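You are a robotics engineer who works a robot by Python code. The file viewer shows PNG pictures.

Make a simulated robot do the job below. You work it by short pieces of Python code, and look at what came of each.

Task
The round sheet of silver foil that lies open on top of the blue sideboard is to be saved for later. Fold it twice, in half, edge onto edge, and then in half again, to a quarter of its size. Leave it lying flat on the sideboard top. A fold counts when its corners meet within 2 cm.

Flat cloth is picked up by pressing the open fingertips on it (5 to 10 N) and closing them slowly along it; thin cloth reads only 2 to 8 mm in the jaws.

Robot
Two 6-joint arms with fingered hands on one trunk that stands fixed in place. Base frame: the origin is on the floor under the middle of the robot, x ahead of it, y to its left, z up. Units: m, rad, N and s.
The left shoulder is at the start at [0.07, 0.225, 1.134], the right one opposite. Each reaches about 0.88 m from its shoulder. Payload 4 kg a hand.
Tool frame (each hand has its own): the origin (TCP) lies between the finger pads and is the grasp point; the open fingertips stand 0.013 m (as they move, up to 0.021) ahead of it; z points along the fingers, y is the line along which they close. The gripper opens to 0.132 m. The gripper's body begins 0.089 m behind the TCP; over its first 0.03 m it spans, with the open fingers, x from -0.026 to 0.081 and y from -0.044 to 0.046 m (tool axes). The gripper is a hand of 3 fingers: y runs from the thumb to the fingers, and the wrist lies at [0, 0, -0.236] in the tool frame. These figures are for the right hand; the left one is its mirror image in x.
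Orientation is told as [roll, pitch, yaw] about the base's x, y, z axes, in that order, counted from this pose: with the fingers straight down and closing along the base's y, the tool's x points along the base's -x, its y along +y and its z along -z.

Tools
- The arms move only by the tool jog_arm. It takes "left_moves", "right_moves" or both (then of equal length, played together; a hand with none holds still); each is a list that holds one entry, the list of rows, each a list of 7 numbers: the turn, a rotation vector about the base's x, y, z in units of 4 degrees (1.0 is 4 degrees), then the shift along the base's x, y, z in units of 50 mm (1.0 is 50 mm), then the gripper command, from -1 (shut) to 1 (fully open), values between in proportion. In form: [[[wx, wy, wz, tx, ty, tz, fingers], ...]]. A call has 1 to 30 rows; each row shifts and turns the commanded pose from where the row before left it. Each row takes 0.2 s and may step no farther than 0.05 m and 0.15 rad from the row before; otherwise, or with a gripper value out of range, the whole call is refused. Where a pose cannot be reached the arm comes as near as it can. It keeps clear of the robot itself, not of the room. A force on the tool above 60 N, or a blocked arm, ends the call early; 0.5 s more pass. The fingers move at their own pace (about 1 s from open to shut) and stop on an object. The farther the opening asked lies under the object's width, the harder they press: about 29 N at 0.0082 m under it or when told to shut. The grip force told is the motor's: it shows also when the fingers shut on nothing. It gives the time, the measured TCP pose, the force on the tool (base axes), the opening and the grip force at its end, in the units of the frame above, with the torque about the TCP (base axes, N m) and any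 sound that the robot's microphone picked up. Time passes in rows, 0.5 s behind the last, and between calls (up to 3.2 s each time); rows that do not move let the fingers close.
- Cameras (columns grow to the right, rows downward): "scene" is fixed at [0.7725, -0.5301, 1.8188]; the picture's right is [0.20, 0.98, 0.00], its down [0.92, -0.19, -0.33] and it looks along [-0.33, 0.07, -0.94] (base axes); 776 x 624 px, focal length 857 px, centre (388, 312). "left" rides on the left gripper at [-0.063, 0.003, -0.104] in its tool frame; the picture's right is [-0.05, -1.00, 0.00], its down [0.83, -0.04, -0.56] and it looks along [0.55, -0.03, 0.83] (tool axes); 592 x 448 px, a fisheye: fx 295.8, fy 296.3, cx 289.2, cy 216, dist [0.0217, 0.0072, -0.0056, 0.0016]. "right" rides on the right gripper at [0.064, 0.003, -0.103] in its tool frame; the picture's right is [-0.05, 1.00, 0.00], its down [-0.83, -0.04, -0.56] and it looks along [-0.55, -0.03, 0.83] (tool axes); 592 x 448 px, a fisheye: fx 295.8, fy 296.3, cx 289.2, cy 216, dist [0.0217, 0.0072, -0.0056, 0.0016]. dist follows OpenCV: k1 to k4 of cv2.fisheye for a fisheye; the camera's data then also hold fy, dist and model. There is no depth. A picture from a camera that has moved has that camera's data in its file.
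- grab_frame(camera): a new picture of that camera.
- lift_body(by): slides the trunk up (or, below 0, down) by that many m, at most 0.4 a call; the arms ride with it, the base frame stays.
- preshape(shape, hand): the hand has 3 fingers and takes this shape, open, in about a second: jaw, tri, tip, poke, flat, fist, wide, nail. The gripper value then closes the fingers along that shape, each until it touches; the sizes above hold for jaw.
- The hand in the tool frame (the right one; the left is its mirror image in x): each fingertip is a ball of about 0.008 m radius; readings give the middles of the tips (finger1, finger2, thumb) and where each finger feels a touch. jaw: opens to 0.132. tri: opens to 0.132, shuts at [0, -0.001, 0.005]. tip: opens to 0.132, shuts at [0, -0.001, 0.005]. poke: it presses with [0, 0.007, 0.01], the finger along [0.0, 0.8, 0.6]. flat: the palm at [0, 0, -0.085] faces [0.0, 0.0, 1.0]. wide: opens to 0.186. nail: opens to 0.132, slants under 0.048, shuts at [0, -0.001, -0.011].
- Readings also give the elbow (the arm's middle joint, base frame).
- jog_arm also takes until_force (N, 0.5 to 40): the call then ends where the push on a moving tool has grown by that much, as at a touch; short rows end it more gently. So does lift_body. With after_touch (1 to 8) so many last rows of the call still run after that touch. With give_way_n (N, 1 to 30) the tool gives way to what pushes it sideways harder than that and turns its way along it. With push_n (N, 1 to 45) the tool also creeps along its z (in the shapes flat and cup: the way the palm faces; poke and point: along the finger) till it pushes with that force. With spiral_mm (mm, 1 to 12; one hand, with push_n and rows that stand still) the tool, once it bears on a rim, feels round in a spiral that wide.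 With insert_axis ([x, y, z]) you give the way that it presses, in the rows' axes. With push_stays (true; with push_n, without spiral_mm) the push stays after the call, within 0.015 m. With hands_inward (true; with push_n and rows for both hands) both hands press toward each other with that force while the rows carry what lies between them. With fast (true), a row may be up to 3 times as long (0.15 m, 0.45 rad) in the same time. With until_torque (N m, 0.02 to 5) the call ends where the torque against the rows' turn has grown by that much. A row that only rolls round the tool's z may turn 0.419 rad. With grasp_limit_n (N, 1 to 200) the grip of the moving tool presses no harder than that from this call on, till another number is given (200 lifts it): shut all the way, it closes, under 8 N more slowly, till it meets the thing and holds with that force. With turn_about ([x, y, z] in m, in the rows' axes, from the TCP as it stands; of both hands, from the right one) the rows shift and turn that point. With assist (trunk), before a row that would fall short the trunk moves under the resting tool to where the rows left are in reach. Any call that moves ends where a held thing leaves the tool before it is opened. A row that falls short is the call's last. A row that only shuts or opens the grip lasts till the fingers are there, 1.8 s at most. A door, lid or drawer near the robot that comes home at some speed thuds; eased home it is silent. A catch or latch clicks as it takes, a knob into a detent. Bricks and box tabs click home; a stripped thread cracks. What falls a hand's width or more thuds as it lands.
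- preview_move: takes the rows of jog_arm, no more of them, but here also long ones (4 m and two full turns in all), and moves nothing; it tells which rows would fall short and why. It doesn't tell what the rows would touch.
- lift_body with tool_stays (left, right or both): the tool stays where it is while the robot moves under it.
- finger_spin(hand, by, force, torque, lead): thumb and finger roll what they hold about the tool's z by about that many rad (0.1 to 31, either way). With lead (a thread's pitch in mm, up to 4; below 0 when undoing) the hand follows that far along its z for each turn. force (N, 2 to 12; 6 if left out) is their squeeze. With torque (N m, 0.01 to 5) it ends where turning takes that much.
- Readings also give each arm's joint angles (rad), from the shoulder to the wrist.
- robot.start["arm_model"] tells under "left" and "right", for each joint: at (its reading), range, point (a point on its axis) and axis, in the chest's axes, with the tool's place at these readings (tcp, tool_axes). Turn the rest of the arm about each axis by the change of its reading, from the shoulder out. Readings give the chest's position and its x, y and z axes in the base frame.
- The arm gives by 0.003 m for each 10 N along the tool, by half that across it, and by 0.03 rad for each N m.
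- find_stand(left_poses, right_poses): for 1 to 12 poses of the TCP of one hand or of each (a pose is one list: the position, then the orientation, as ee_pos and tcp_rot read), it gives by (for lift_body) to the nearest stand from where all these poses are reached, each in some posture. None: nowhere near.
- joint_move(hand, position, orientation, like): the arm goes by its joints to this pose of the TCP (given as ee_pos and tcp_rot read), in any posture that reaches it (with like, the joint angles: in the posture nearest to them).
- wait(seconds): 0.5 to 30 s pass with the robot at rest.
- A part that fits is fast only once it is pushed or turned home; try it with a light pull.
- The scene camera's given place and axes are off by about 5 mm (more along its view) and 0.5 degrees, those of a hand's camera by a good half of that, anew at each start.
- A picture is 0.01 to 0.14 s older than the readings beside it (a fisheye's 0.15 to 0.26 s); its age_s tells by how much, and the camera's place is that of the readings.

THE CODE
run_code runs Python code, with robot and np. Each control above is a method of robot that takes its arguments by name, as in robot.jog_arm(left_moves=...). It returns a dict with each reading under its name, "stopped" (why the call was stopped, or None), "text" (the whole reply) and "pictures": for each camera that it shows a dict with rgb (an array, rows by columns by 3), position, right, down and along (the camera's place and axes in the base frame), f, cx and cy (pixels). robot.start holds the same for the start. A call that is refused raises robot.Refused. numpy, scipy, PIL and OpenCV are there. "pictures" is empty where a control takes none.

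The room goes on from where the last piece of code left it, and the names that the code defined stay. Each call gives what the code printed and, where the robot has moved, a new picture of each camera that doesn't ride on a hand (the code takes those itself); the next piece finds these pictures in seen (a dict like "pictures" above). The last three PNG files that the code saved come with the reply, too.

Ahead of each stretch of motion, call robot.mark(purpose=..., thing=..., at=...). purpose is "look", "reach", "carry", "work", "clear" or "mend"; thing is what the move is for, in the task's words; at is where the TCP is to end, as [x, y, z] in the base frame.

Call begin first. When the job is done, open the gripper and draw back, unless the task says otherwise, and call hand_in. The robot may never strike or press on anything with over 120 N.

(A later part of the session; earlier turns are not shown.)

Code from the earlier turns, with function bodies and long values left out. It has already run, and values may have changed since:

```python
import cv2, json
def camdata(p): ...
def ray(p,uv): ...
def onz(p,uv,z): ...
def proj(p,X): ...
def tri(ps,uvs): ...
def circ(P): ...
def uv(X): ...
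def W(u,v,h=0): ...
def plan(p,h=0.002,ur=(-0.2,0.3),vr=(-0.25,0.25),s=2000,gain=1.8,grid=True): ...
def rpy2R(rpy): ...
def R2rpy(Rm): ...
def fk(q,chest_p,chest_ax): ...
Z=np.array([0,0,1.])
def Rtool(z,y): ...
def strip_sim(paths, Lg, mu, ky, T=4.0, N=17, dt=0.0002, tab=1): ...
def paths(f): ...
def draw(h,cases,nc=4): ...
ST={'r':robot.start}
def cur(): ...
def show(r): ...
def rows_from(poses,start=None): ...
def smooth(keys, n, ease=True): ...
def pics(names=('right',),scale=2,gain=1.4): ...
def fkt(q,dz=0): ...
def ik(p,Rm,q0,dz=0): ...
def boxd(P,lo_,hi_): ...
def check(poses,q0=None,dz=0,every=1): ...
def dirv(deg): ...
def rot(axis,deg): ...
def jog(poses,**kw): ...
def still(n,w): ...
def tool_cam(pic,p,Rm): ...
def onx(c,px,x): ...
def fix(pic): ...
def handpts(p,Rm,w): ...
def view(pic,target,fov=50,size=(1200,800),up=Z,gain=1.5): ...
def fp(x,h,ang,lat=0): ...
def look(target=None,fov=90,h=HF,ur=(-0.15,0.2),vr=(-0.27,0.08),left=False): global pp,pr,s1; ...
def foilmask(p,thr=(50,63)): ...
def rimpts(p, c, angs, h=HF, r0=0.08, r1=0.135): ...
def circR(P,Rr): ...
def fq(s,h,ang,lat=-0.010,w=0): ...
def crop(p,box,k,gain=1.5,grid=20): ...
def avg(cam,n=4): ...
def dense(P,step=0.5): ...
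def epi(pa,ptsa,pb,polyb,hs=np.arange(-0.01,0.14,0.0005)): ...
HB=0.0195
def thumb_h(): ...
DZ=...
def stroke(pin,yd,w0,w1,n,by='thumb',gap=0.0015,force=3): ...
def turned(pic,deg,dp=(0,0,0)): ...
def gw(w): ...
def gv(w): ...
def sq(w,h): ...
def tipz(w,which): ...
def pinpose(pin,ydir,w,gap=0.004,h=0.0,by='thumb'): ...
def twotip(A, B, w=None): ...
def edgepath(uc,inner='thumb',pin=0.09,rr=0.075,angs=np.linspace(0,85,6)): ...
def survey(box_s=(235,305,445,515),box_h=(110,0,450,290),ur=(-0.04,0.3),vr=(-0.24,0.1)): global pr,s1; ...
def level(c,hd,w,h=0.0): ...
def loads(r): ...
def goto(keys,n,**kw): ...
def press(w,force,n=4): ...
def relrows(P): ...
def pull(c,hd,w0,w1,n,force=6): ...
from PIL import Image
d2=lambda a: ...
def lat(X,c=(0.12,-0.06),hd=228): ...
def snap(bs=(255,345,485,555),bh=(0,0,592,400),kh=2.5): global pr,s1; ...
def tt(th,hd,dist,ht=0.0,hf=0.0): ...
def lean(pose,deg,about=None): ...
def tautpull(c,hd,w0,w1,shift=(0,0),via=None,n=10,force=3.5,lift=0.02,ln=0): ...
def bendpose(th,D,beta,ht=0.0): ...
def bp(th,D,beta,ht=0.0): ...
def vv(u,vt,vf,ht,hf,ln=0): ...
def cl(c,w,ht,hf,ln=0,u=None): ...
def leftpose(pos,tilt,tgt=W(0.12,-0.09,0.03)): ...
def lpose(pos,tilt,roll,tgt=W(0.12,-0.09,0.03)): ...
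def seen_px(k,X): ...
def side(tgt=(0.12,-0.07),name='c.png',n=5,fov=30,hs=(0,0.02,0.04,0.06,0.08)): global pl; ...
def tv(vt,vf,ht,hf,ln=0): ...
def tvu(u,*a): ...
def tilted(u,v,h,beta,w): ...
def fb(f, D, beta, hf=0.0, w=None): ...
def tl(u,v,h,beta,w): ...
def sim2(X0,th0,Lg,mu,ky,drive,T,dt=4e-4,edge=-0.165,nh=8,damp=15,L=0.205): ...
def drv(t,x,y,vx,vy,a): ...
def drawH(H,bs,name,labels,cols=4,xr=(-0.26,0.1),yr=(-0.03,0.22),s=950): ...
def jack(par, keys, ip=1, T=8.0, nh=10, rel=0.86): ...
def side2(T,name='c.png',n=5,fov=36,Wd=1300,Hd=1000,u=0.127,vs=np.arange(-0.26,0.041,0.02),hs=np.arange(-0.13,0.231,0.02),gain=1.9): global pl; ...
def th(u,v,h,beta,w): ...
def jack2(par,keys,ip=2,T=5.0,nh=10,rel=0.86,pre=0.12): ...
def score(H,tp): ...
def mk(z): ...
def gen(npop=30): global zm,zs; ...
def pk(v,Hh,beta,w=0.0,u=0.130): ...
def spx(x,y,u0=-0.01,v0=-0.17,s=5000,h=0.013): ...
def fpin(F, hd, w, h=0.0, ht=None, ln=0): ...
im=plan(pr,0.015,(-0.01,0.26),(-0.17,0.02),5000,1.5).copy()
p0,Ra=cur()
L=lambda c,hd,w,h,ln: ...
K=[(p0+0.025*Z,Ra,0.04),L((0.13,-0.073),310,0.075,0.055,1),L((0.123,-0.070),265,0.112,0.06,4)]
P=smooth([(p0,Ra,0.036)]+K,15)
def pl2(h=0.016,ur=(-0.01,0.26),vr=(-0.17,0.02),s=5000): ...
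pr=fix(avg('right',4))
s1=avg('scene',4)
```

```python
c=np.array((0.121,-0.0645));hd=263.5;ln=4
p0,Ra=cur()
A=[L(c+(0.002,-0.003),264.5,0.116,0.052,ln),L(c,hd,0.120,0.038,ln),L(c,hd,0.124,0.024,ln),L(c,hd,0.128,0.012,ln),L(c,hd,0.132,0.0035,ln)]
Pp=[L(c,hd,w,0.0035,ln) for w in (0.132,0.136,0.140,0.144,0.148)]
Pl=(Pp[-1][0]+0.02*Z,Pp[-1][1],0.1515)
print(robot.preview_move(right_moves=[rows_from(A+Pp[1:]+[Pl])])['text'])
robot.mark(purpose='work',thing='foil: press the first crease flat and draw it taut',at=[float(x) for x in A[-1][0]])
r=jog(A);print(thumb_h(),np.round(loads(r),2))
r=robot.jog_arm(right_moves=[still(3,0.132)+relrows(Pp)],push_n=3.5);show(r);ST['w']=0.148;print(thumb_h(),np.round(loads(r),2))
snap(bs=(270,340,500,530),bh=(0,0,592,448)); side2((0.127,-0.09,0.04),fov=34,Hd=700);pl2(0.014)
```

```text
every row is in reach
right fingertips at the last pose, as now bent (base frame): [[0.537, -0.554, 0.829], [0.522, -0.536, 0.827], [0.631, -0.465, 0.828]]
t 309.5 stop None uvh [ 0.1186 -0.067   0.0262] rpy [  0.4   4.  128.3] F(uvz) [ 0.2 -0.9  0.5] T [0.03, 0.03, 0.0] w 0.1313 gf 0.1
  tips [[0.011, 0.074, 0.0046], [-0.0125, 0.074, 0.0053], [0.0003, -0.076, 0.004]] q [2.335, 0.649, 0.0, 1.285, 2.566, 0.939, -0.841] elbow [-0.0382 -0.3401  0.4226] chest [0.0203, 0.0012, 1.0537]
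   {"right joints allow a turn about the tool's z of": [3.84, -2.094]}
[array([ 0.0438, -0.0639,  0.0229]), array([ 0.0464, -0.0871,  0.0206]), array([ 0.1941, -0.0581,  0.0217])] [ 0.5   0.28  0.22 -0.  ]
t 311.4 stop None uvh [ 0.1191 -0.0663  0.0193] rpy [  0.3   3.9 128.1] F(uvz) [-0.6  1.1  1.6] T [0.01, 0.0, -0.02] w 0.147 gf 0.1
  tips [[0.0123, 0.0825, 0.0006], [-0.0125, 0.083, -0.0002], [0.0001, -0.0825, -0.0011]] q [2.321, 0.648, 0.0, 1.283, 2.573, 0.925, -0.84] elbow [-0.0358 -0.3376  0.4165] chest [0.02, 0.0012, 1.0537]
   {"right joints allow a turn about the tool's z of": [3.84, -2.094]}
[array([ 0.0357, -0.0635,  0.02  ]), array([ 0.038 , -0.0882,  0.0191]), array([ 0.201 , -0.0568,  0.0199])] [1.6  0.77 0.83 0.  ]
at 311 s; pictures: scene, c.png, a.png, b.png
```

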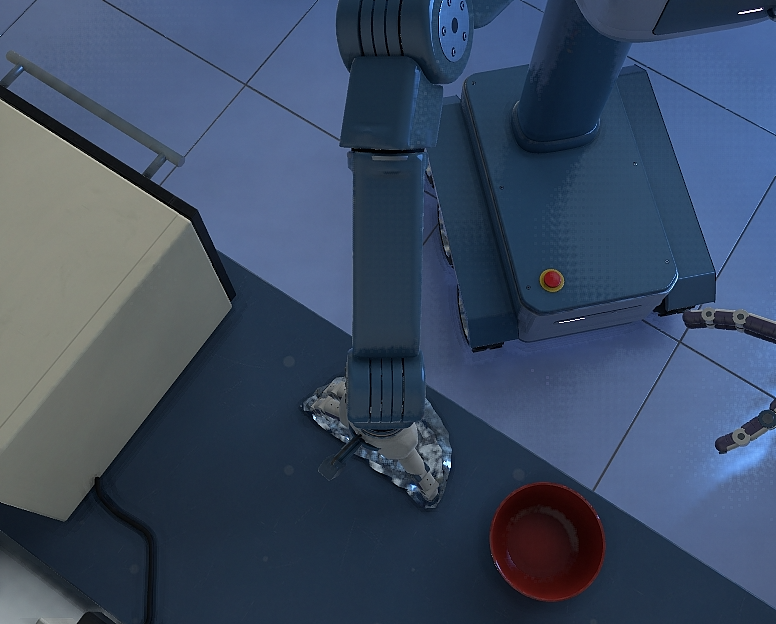

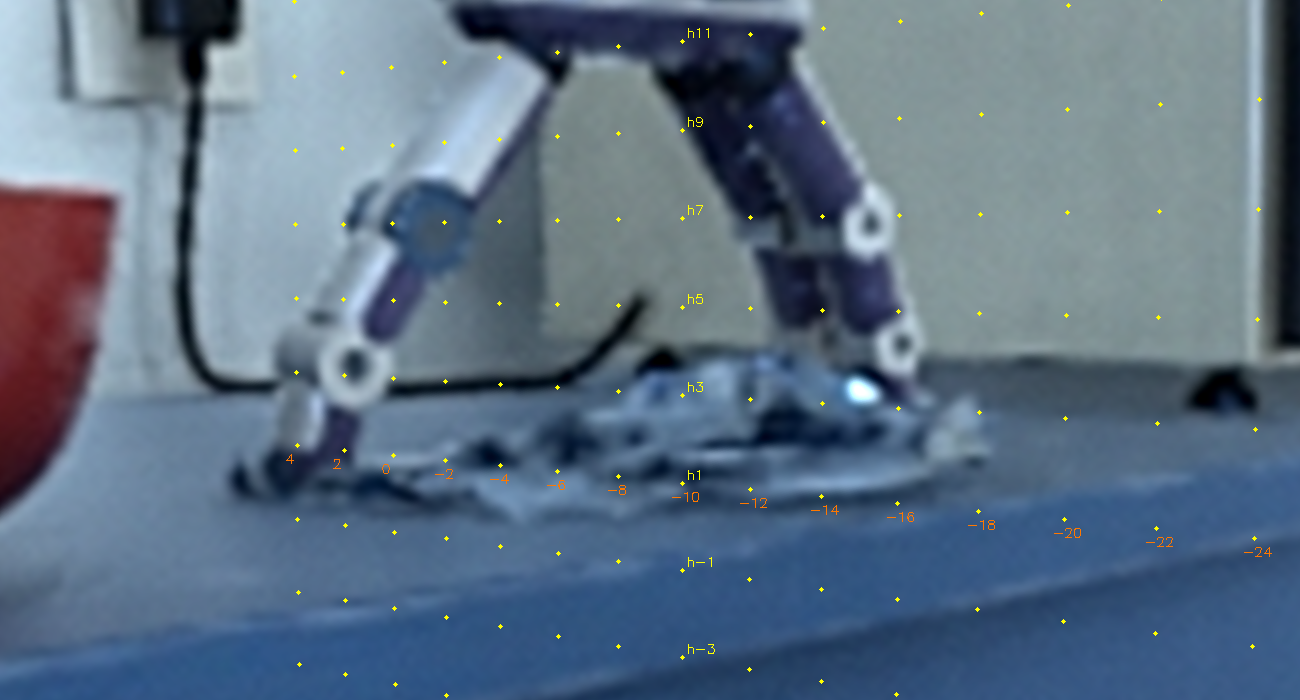

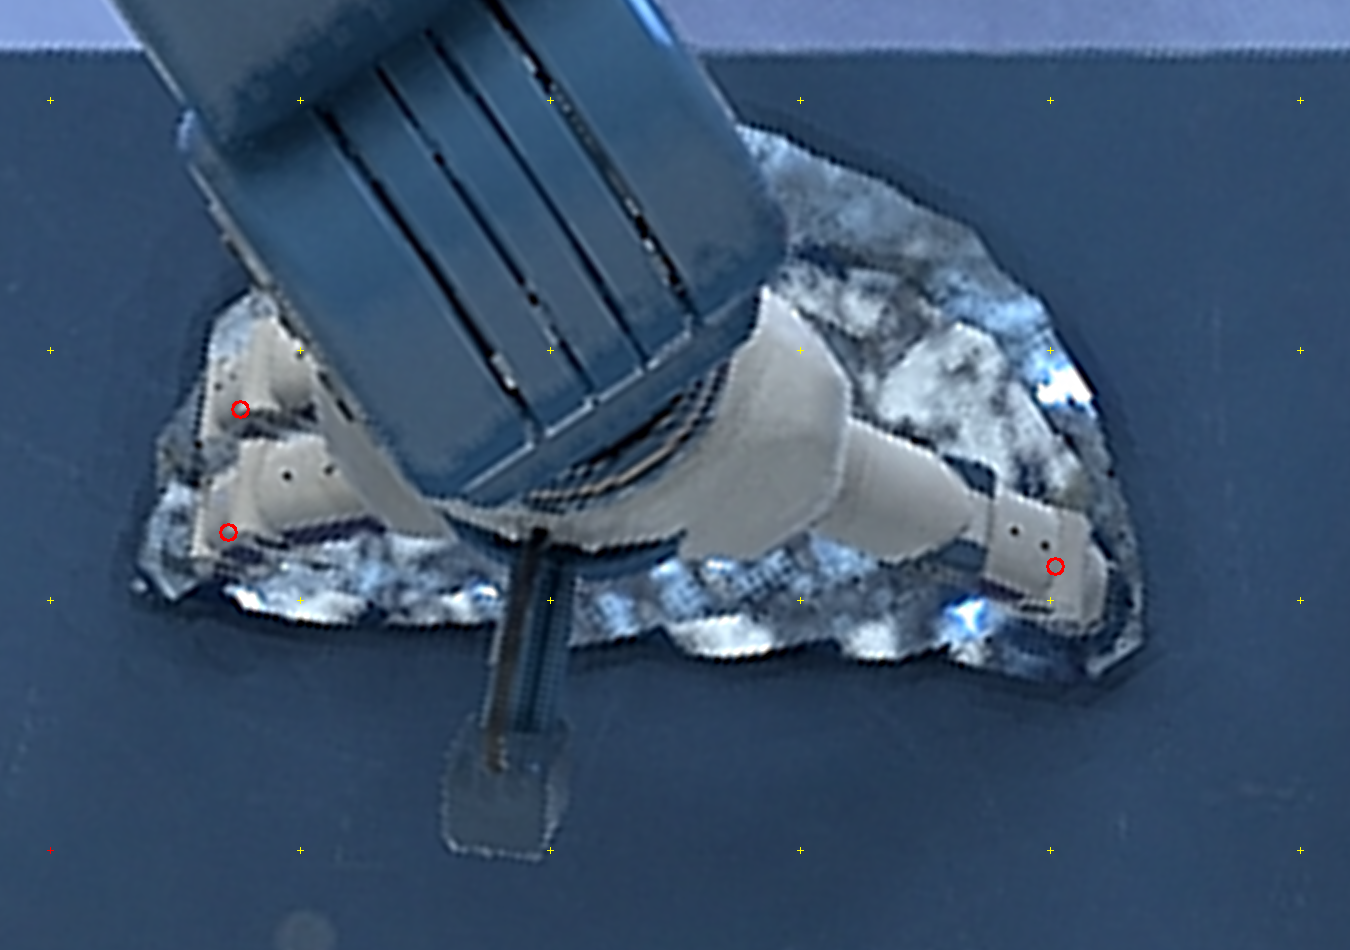

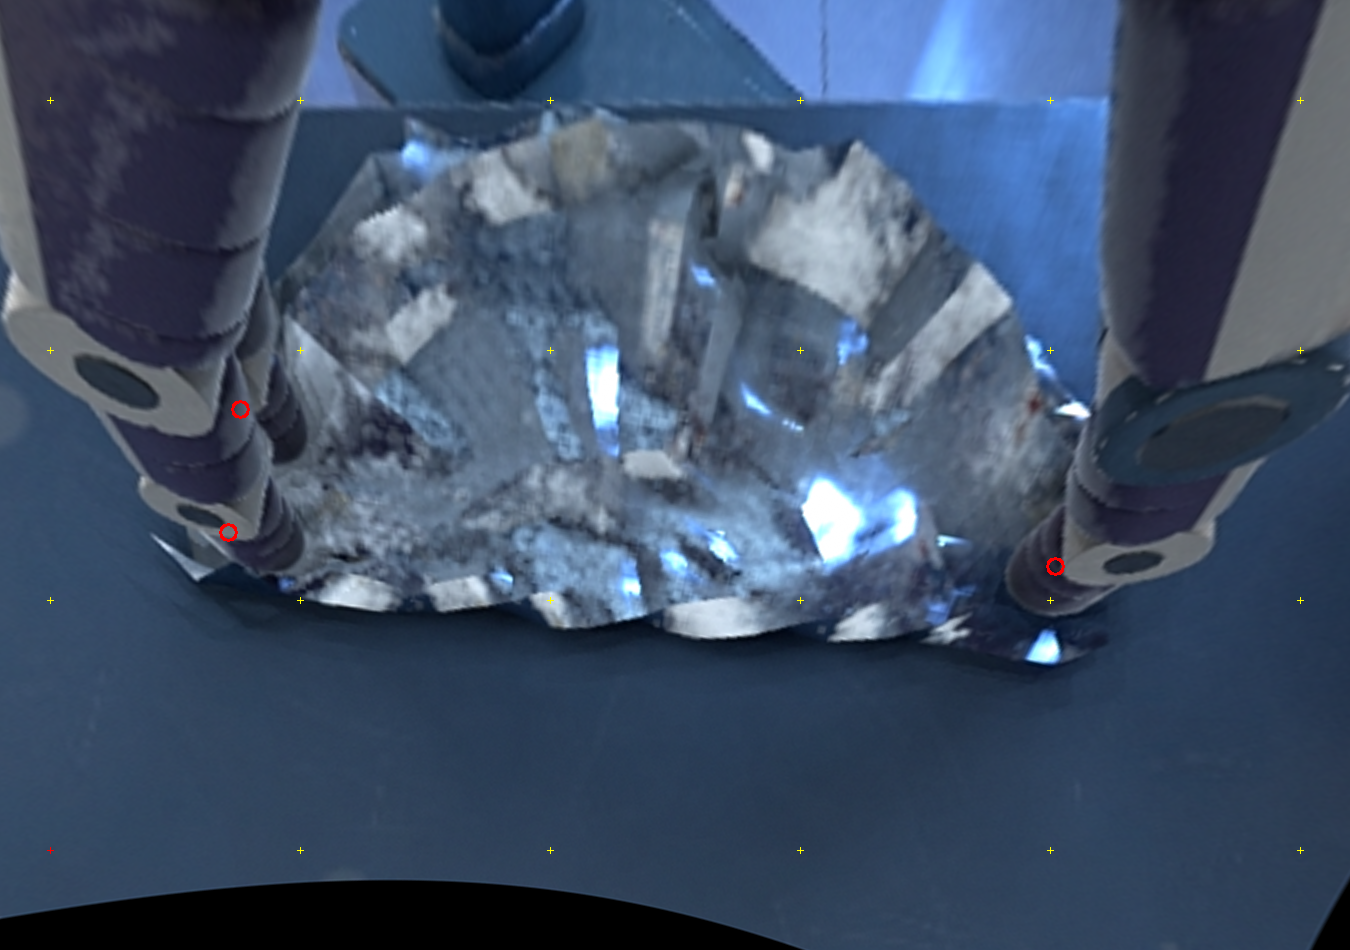

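```python
def tpin(T,hd,w,h=0.0,hf=None,ln=0):
    # thumb at T (u,v), fingers ahead along heading
    y=dirv(hd);Dd=w+0.018;hf=h if hf is None else hf
    A_=W(T[0],T[1],HB+h);dz=hf-h;B_=A_+y*np.sqrt(Dd*Dd-dz*dz)+dz*Z
    p,Rm,_=twotip(A_,B_);return lean((p,Rm,w),ln)
T=(0.130,-0.053);hd=162;ln=1
p0,Ra=cur()
K=[(p0+0.03*Z,Ra,0.150),L((0.13,-0.072),215,0.07,0.05,3),tpin(T,hd,0.024,0.044,ln=ln)]
A=smooth([(p0,Ra,0.148)]+K,18)
A=[(p,Rm,0.1515 if i<3 else w) for i,(p,Rm,w) in enumerate(A)]
print(robot.preview_move(right_moves=[rows_from(A)])['text']);check(A,dz=DZ,every=4)
for p,Rm,w in A: print(np.round(uv(p)[0],3),round(w,3))
```

```text
every row is in reach
right fingertips at the last pose, as now bent (base frame): [[0.539, -0.421, 0.859], [0.56, -0.409, 0.859], [0.624, -0.563, 0.854]]
0 [ 0.1191 -0.0663  0.034 ] [ 2.35  0.65  1.28  2.57  0.96 -0.83] err 0.0 0.0 elb [-0.02 -0.32  0.42] wr [ 0.12 -0.08  0.27] oven 0.207
4 [ 0.1215 -0.0677  0.0636] [ 2.39  0.62  1.26  2.58  1.04 -0.55] err 0.0 0.0 elb [-0.02 -0.33  0.43] wr [ 0.13 -0.08  0.3 ] oven 0.219
8 [ 0.1299 -0.072   0.0738] [ 2.37  0.58  1.2   2.63  1.11 -0.05] err 0.0 0.0 elb [-0.01 -0.33  0.43] wr [ 0.14 -0.08  0.31] oven 0.233
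12 [ 0.1341 -0.073   0.0729] [2.34 0.58 1.16 2.69 1.15 0.43] err 0.0 0.0 elb [-0.   -0.33  0.42] wr [ 0.14 -0.07  0.31] oven 0.232
16 [ 0.1363 -0.0729  0.0689] [2.32 0.58 1.14 2.73 1.15 0.78] err 0.0 0.0 elb [-0.   -0.33  0.42] wr [ 0.14 -0.06  0.31] oven 0.227
17 [ 0.1365 -0.0728  0.0678] [2.32 0.59 1.14 2.73 1.15 0.84] err 0.0 0.0 elb [-0.   -0.33  0.42] wr [ 0.14 -0.06  0.3 ] oven 0.226
[ 0.119 -0.066  0.034] 0.151
[ 0.119 -0.066  0.048] 0.151
[ 0.119 -0.066  0.054] 0.151
[ 0.12  -0.067  0.059] 0.133
[ 0.122 -0.068  0.064] 0.123
[ 0.124 -0.069  0.068] 0.111
[ 0.126 -0.07   0.071] 0.099
[ 0.128 -0.071  0.073] 0.086
[ 0.13  -0.072  0.074] 0.073
[ 0.131 -0.072  0.074] 0.065
[ 0.132 -0.073  0.074] 0.058
[ 0.133 -0.073  0.073] 0.052
[ 0.134 -0.073  0.073] 0.046
[ 0.135 -0.073  0.072] 0.04
[ 0.136 -0.073  0.071] 0.035
[ 0.136 -0.073  0.07 ] 0.031
[ 0.136 -0.073  0.069] 0.027
[ 0.136 -0.073  0.068] 0.024
at 311 s; pictures: scene
```

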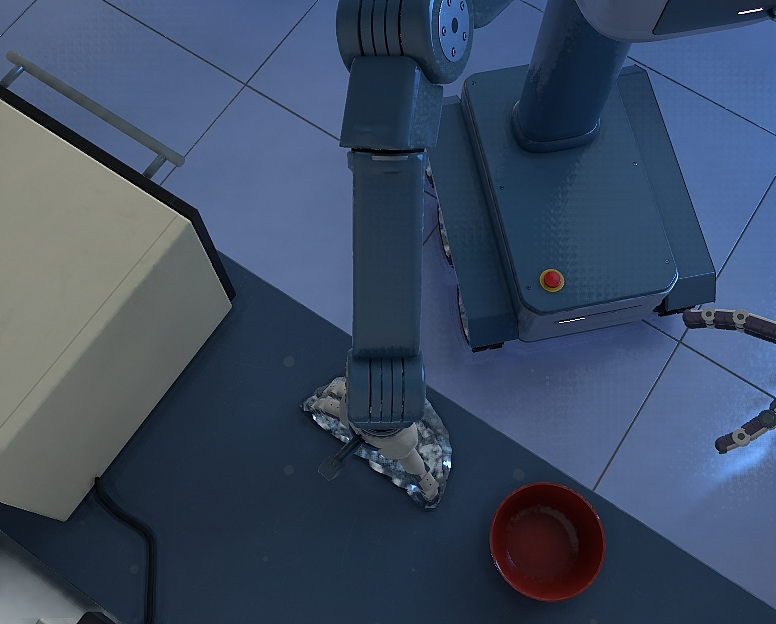

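```python
robot.mark(purpose='reach',thing='foil: crease and upper layer, to smooth it toward the rim',at=[float(x) for x in A[-1][0]])
r=jog(A);ST['w']=0.024;print(thumb_h())
snap(bs=(270,340,500,530),bh=(0,0,592,448)); side2((0.127,-0.09,0.04),fov=34,Hd=700);pl2(0.016)
```

```text
t 315.6 stop None uvh [ 0.1365 -0.0727  0.0668] rpy [ 2.   1.4 26.8] F(uvz) [ 0.1 -0.4 -0.3] T [-0.03, -0.02, -0.01] w 0.0236 gf 0.1
  tips [[0.0117, 0.0178, 0.0045], [-0.0116, 0.0178, 0.0034], [0.0007, -0.0157, 0.002]] q [2.311, 0.583, 0.0, 1.124, 2.735, 1.159, 0.833] elbow [-0.0127 -0.3424  0.4227] chest [0.0203, 0.0012, 1.0537]
   {"right joints allow a turn about the tool's z of": [2.094, -3.665]}
[array([ 0.1308, -0.0934,  0.0632]), array([ 0.1529, -0.0862,  0.0637]), array([ 0.131 , -0.058 ,  0.0643])]
at 316 s; pictures: scene, c.png, a.png, b.png
```

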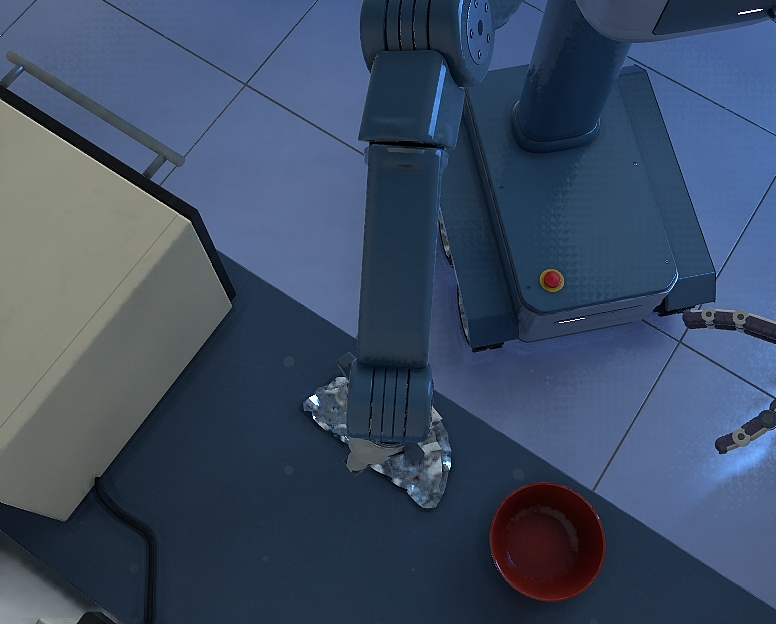

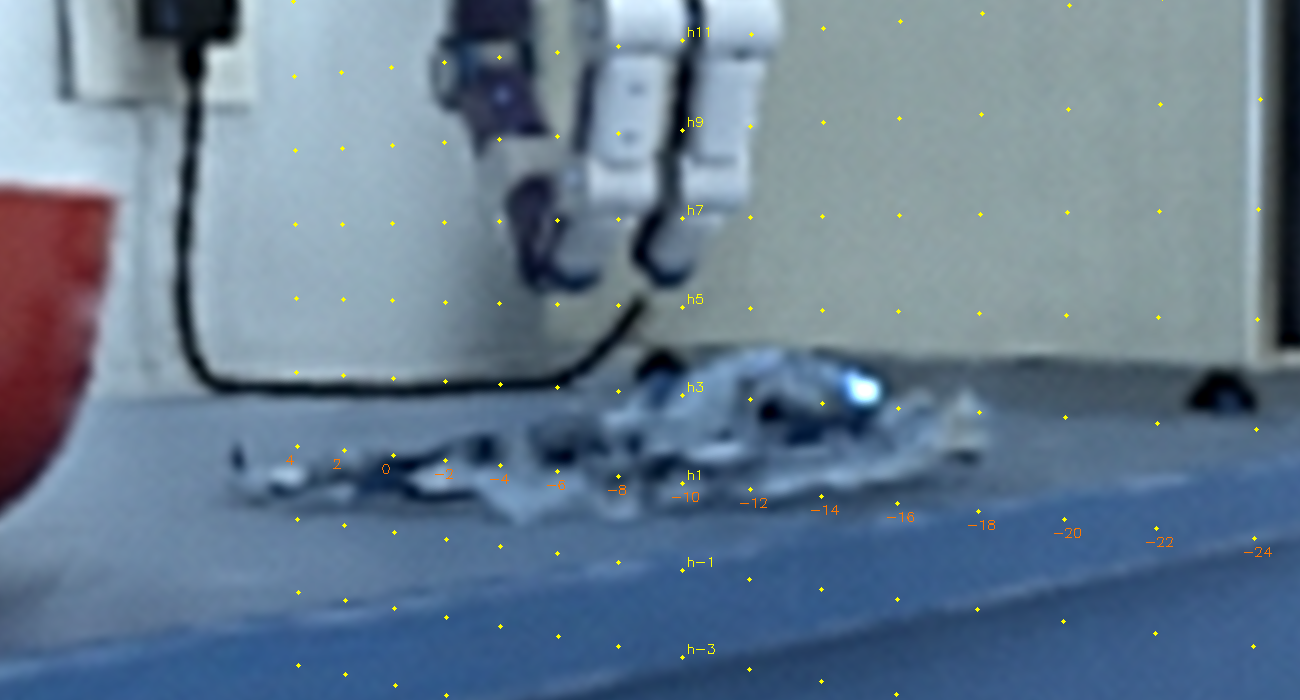

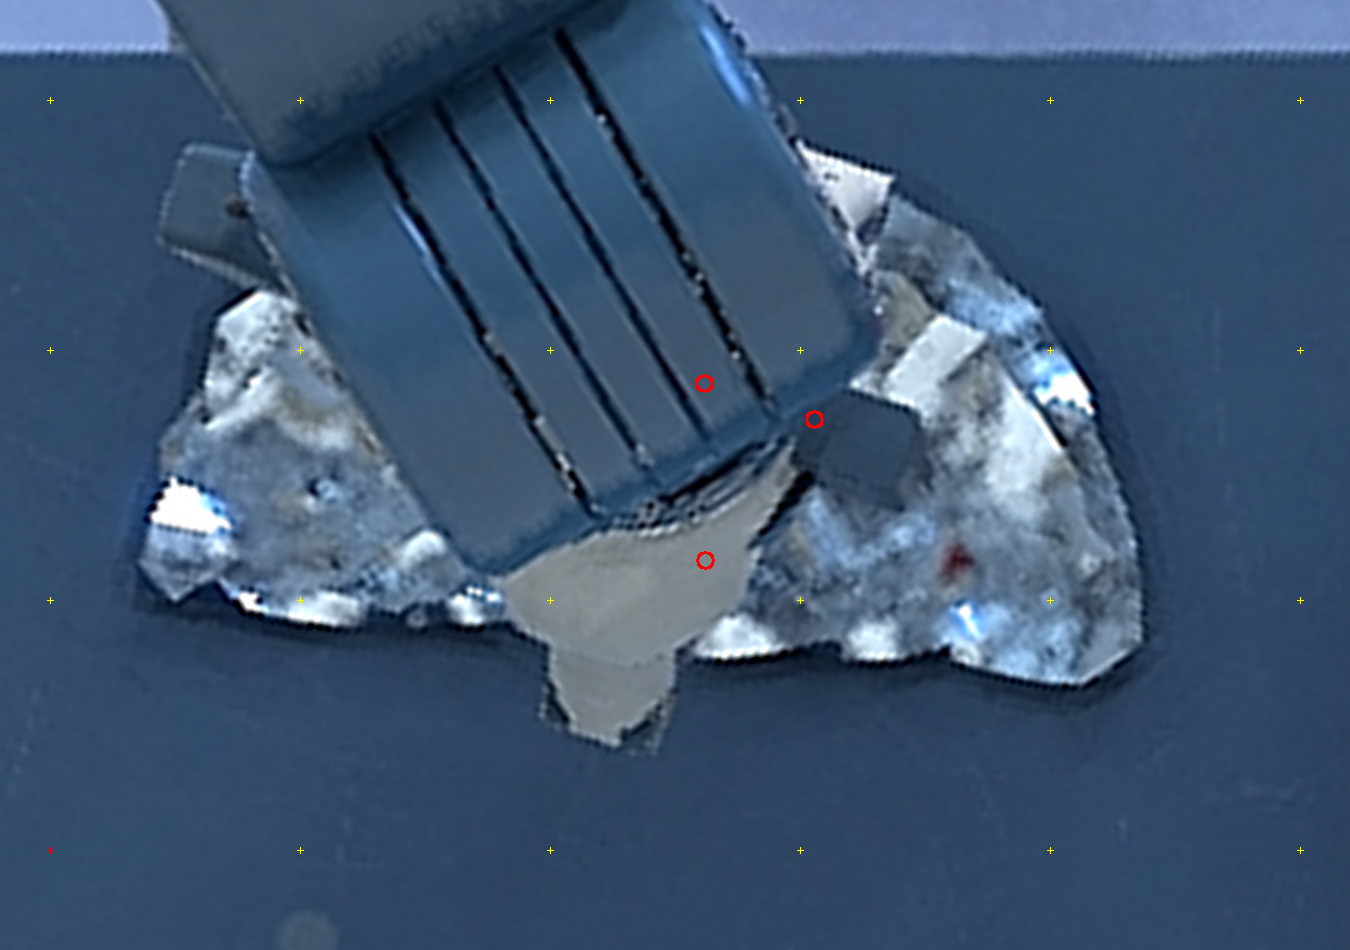

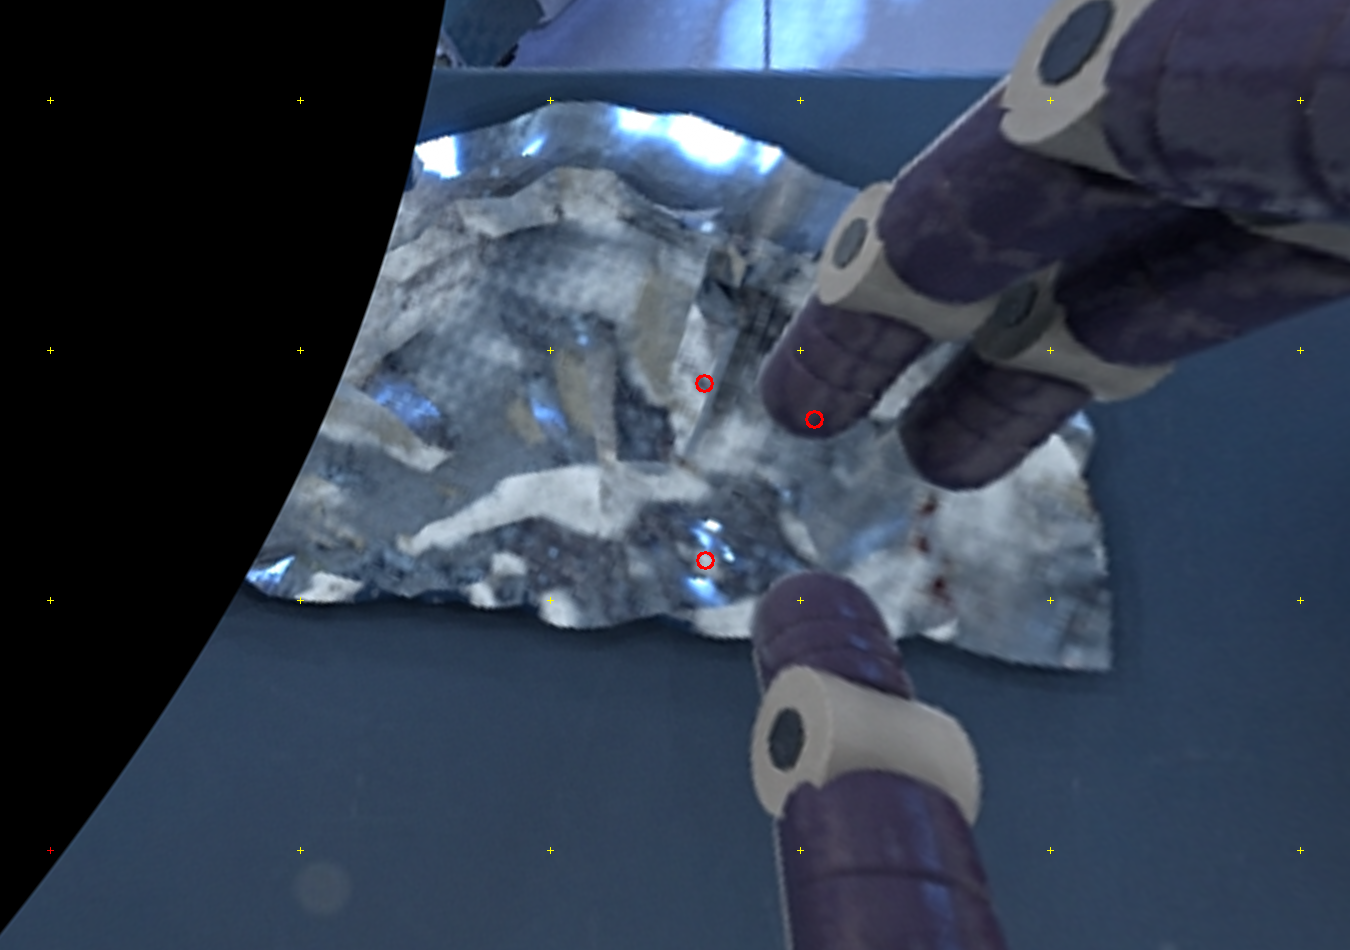

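```python
T=(0.130,-0.054)
A=[tpin(T,hd,w,h,ln=ln) for w,h in ((0.0275,0.031),(0.031,0.018),(0.0345,0.008),(0.038,0.0015))]
Pp=[tpin(T,hd,w,0.0015,ln=ln) for w in (0.038,0.042,0.046,0.050,0.054,0.058)]
print(robot.preview_move(right_moves=[rows_from(A+Pp[1:])])['text'])
robot.mark(purpose='work',thing='foil: smooth the upper layer out to the lower rim',at=[float(x) for x in Pp[-1][0]])
r=jog(A);print(thumb_h(),np.round(loads(r),2))
if r['right_wrist_force'][2]<6:
    r=robot.jog_arm(right_moves=[still(4,0.038)+relrows(Pp)],push_n=5.0);show(r);ST['w']=0.058;print(thumb_h(),np.round(loads(r),2))
snap(bs=(270,340,500,530),bh=(0,0,592,448)); side2((0.127,-0.09,0.04),fov=34,Hd=700);pl2(0.014)
```

```text
every row is in reach
right fingertips at the last pose, as now bent (base frame): [[0.559, -0.461, 0.811], [0.581, -0.451, 0.811], [0.585, -0.486, 0.813]]
t 316.8 stop None uvh [ 0.1384 -0.0803  0.0245] rpy [ 1.8  1.  26.5] F(uvz) [ 0.3 -0.3  0.3] T [-0.03, 0.02, 0.01] w 0.0378 gf 0.0
  tips [[0.0117, 0.0269, 0.0053], [-0.0118, 0.0272, 0.0045], [0.0, -0.0275, 0.0046]] q [2.267, 0.592, 0.0, 1.19, 2.731, 1.047, 0.855] elbow [-0.0122 -0.3352  0.4136] chest [0.0203, 0.0011, 1.0537]
   {"right joints allow a turn about the tool's z of": [2.094, -3.84]}
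[array([ 0.1356, -0.1097,  0.0202]), array([ 0.1581, -0.1027,  0.0206]), array([ 0.1298, -0.0544,  0.0191])] [ 0.3  -0.17  0.47  0.02]
t 319.1 stop None uvh [ 0.1419 -0.0902  0.0236] rpy [ 0.9  1.  26.8] F(uvz) [ 0.1 -0.2  4. ] T [-0.15, -0.05, 0.03] w 0.0631 gf 7.2
  tips [[0.0122, 0.0359, 0.0047], [-0.0125, 0.0381, 0.0048], [-0.0005, -0.0432, 0.004]] q [2.3, 0.588, 0.0, 1.262, 2.693, 1.002, 0.897] elbow [-0.015  -0.3408  0.4185] chest [0.0192, 0.0007, 1.0535]
   {"right joints allow a turn about the tool's z of": [2.094, -3.84]}
[array([ 0.1412, -0.1282,  0.0197]), array([ 0.1654, -0.1228,  0.0192]), array([ 0.1291, -0.0491,  0.0189])] [4.   0.06 3.94 0.16]
at 319 s; pictures: scene, c.png, a.png, b.png
```

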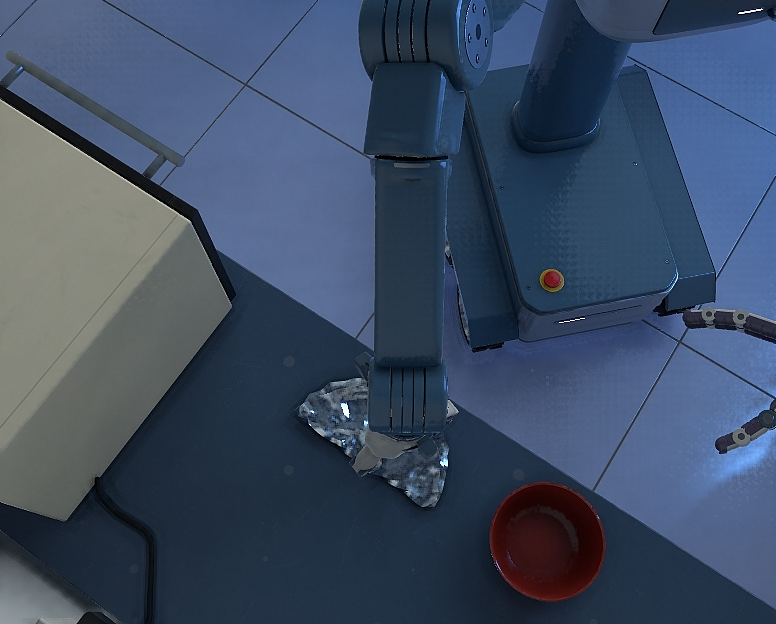

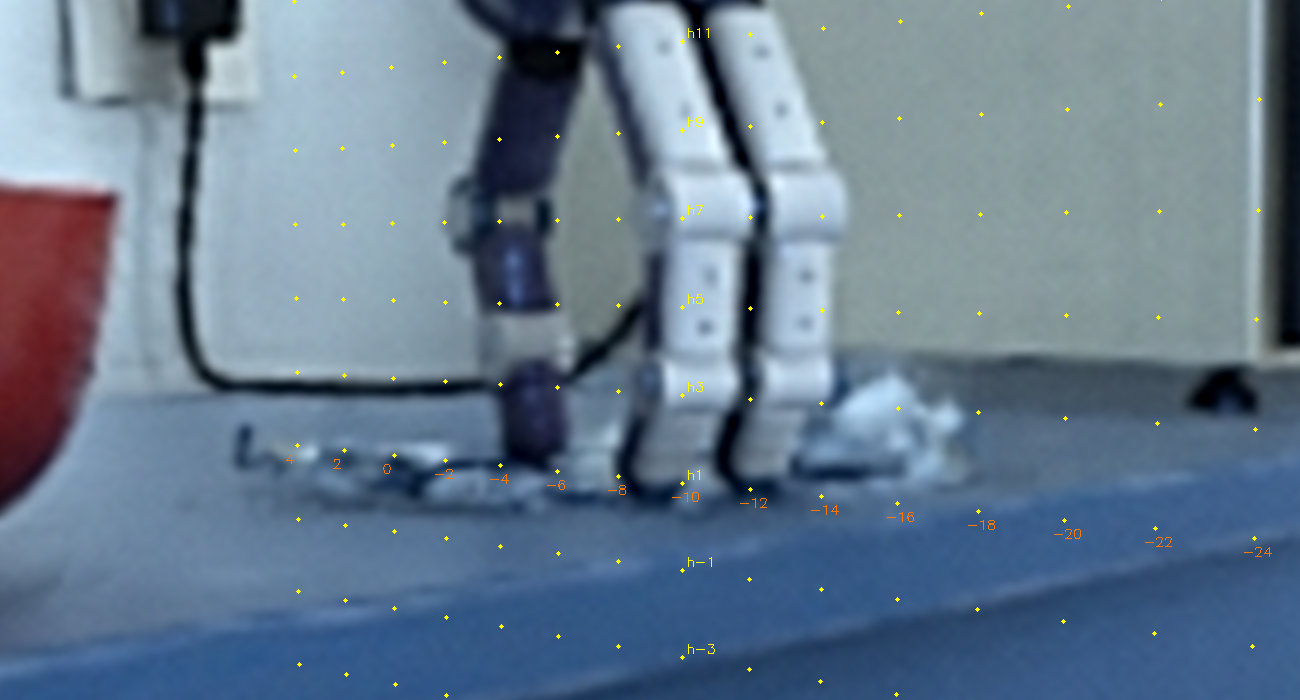

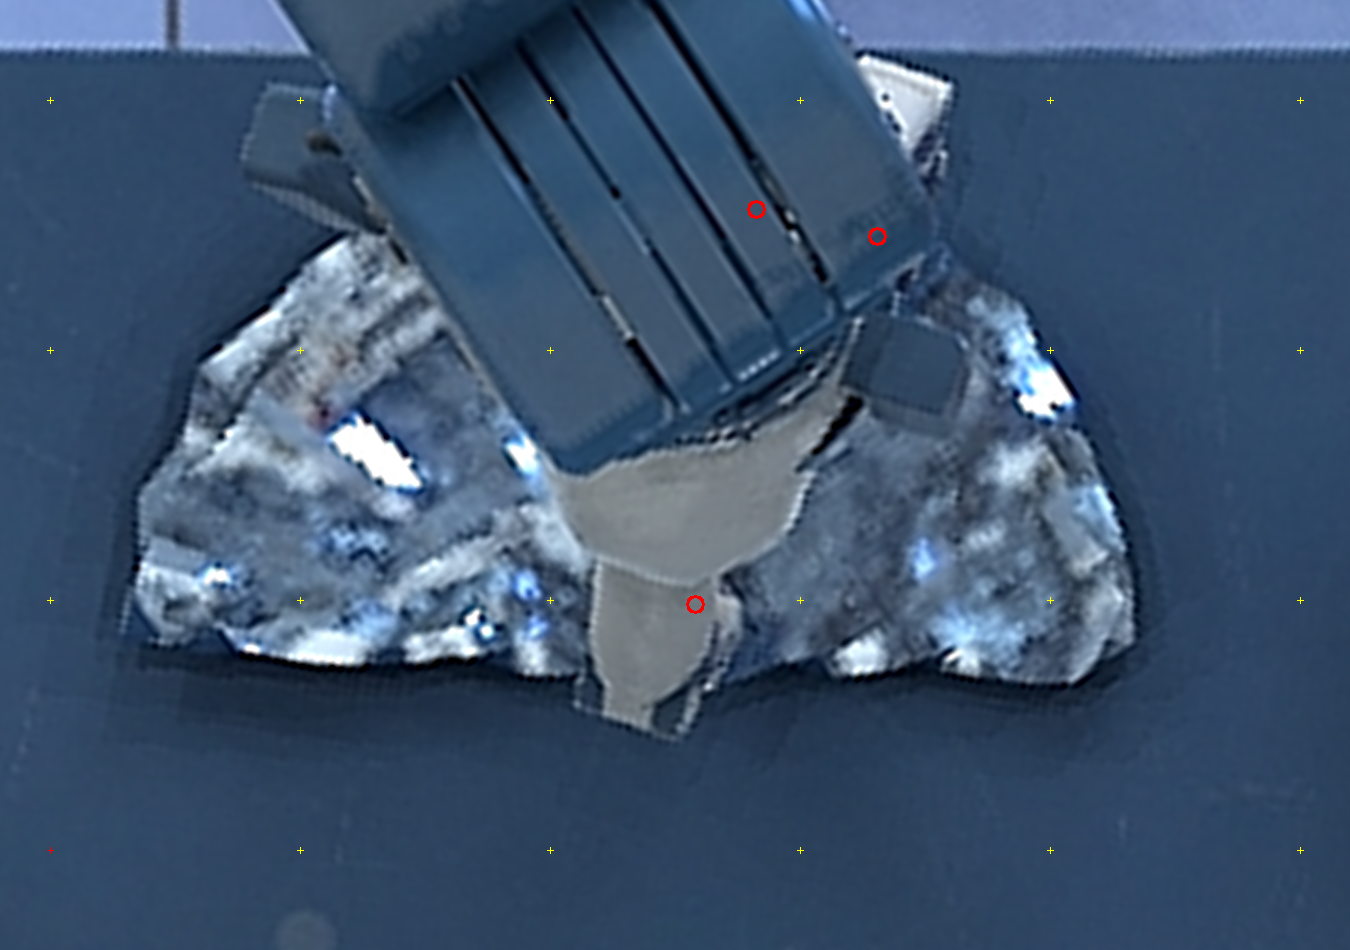

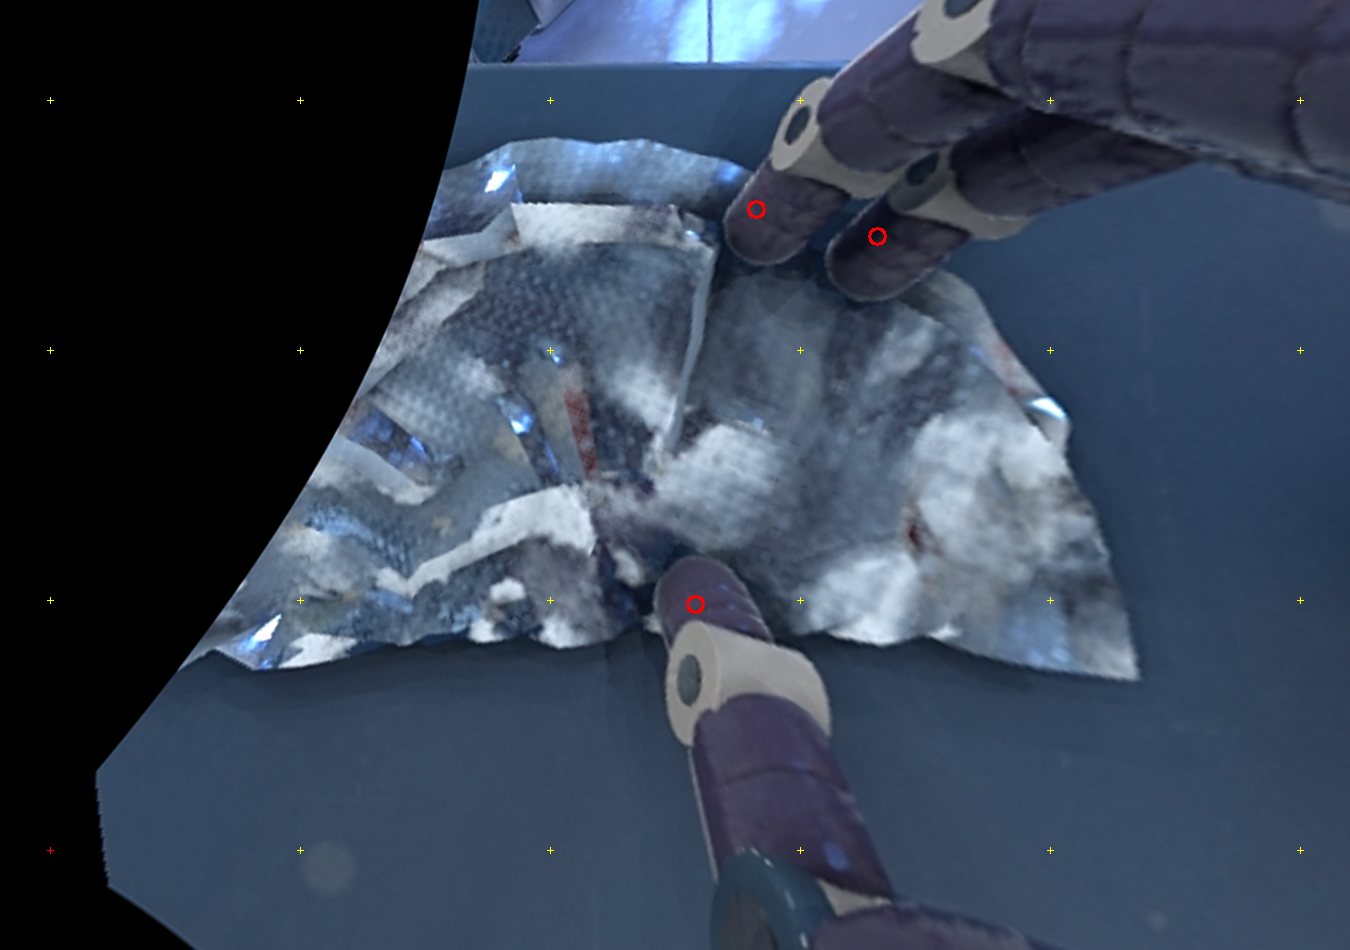

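```python
p0,Ra=cur();T=(0.114,-0.055);hd=192;ln=2;dh=-0.0014
A=[(p0+0.008*Z,Ra,0.067),(p0+0.02*Z,Ra,0.067)]
A+=[(p,Rm,w) for (p,Rm,_),w in zip(smooth([A[-1],tpin((0.122,-0.054),175,0.04,0.036,ln=1),tpin(T,hd,0.024,0.036,0.036+dh,ln=ln)],8),(0.067,0.045,0.03,0.024,0.024,0.024,0.024,0.024))]
A+=[tpin(T,hd,w,h,h+dh,ln=ln) for w,h in ((0.0275,0.028),(0.031,0.018),(0.0345,0.009),(0.038,0.003))]
Pp=[tpin(T,hd,w,0.003,0.003+dh,ln=ln) for w in (0.038,0.042,0.046,0.050,0.054)]
print(robot.preview_move(right_moves=[rows_from(A+Pp[1:])])['text'])
robot.mark(purpose='work',thing='foil: smooth the upper layer out to the lower rim',at=[float(x) for x in Pp[-1][0]])
r=jog(A);ST['w']=0.038;print(thumb_h(),np.round(loads(r),2))
snap(bs=(270,340,500,530),bh=(0,0,592,448)); side2((0.127,-0.09,0.04),fov=34,Hd=700);pl2(0.014)
```

```text
every row is in reach
right fingertips at the last pose, as now bent (base frame): [[0.516, -0.487, 0.81], [0.527, -0.466, 0.809], [0.588, -0.521, 0.811]]
t 322.3 stop None uvh [ 0.1079 -0.0827  0.0244] rpy [ 0.3  1.9 56.3] F(uvz) [-1.  -0.6  0.5] T [0.0, -0.02, -0.02] w 0.0364 gf 0.1
  tips [[0.0116, 0.0276, 0.0058], [-0.0119, 0.0272, 0.0053], [-0.0004, -0.0277, 0.0045]] q [2.347, 0.665, 0.0, 1.295, 2.574, 1.005, 0.401] elbow [-0.043  -0.3379  0.4228] chest [0.0195, 0.0004, 1.0535]
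   {"right joints allow a turn about the tool's z of": [2.618, -3.316]}
[array([ 0.0908, -0.1074,  0.0191]), array([ 0.1139, -0.1118,  0.0188]), array([ 0.1138, -0.0557,  0.0198])] [ 0.5  -0.04  0.54  0.02]
at 322 s; pictures: scene, c.png, a.png, b.png
```

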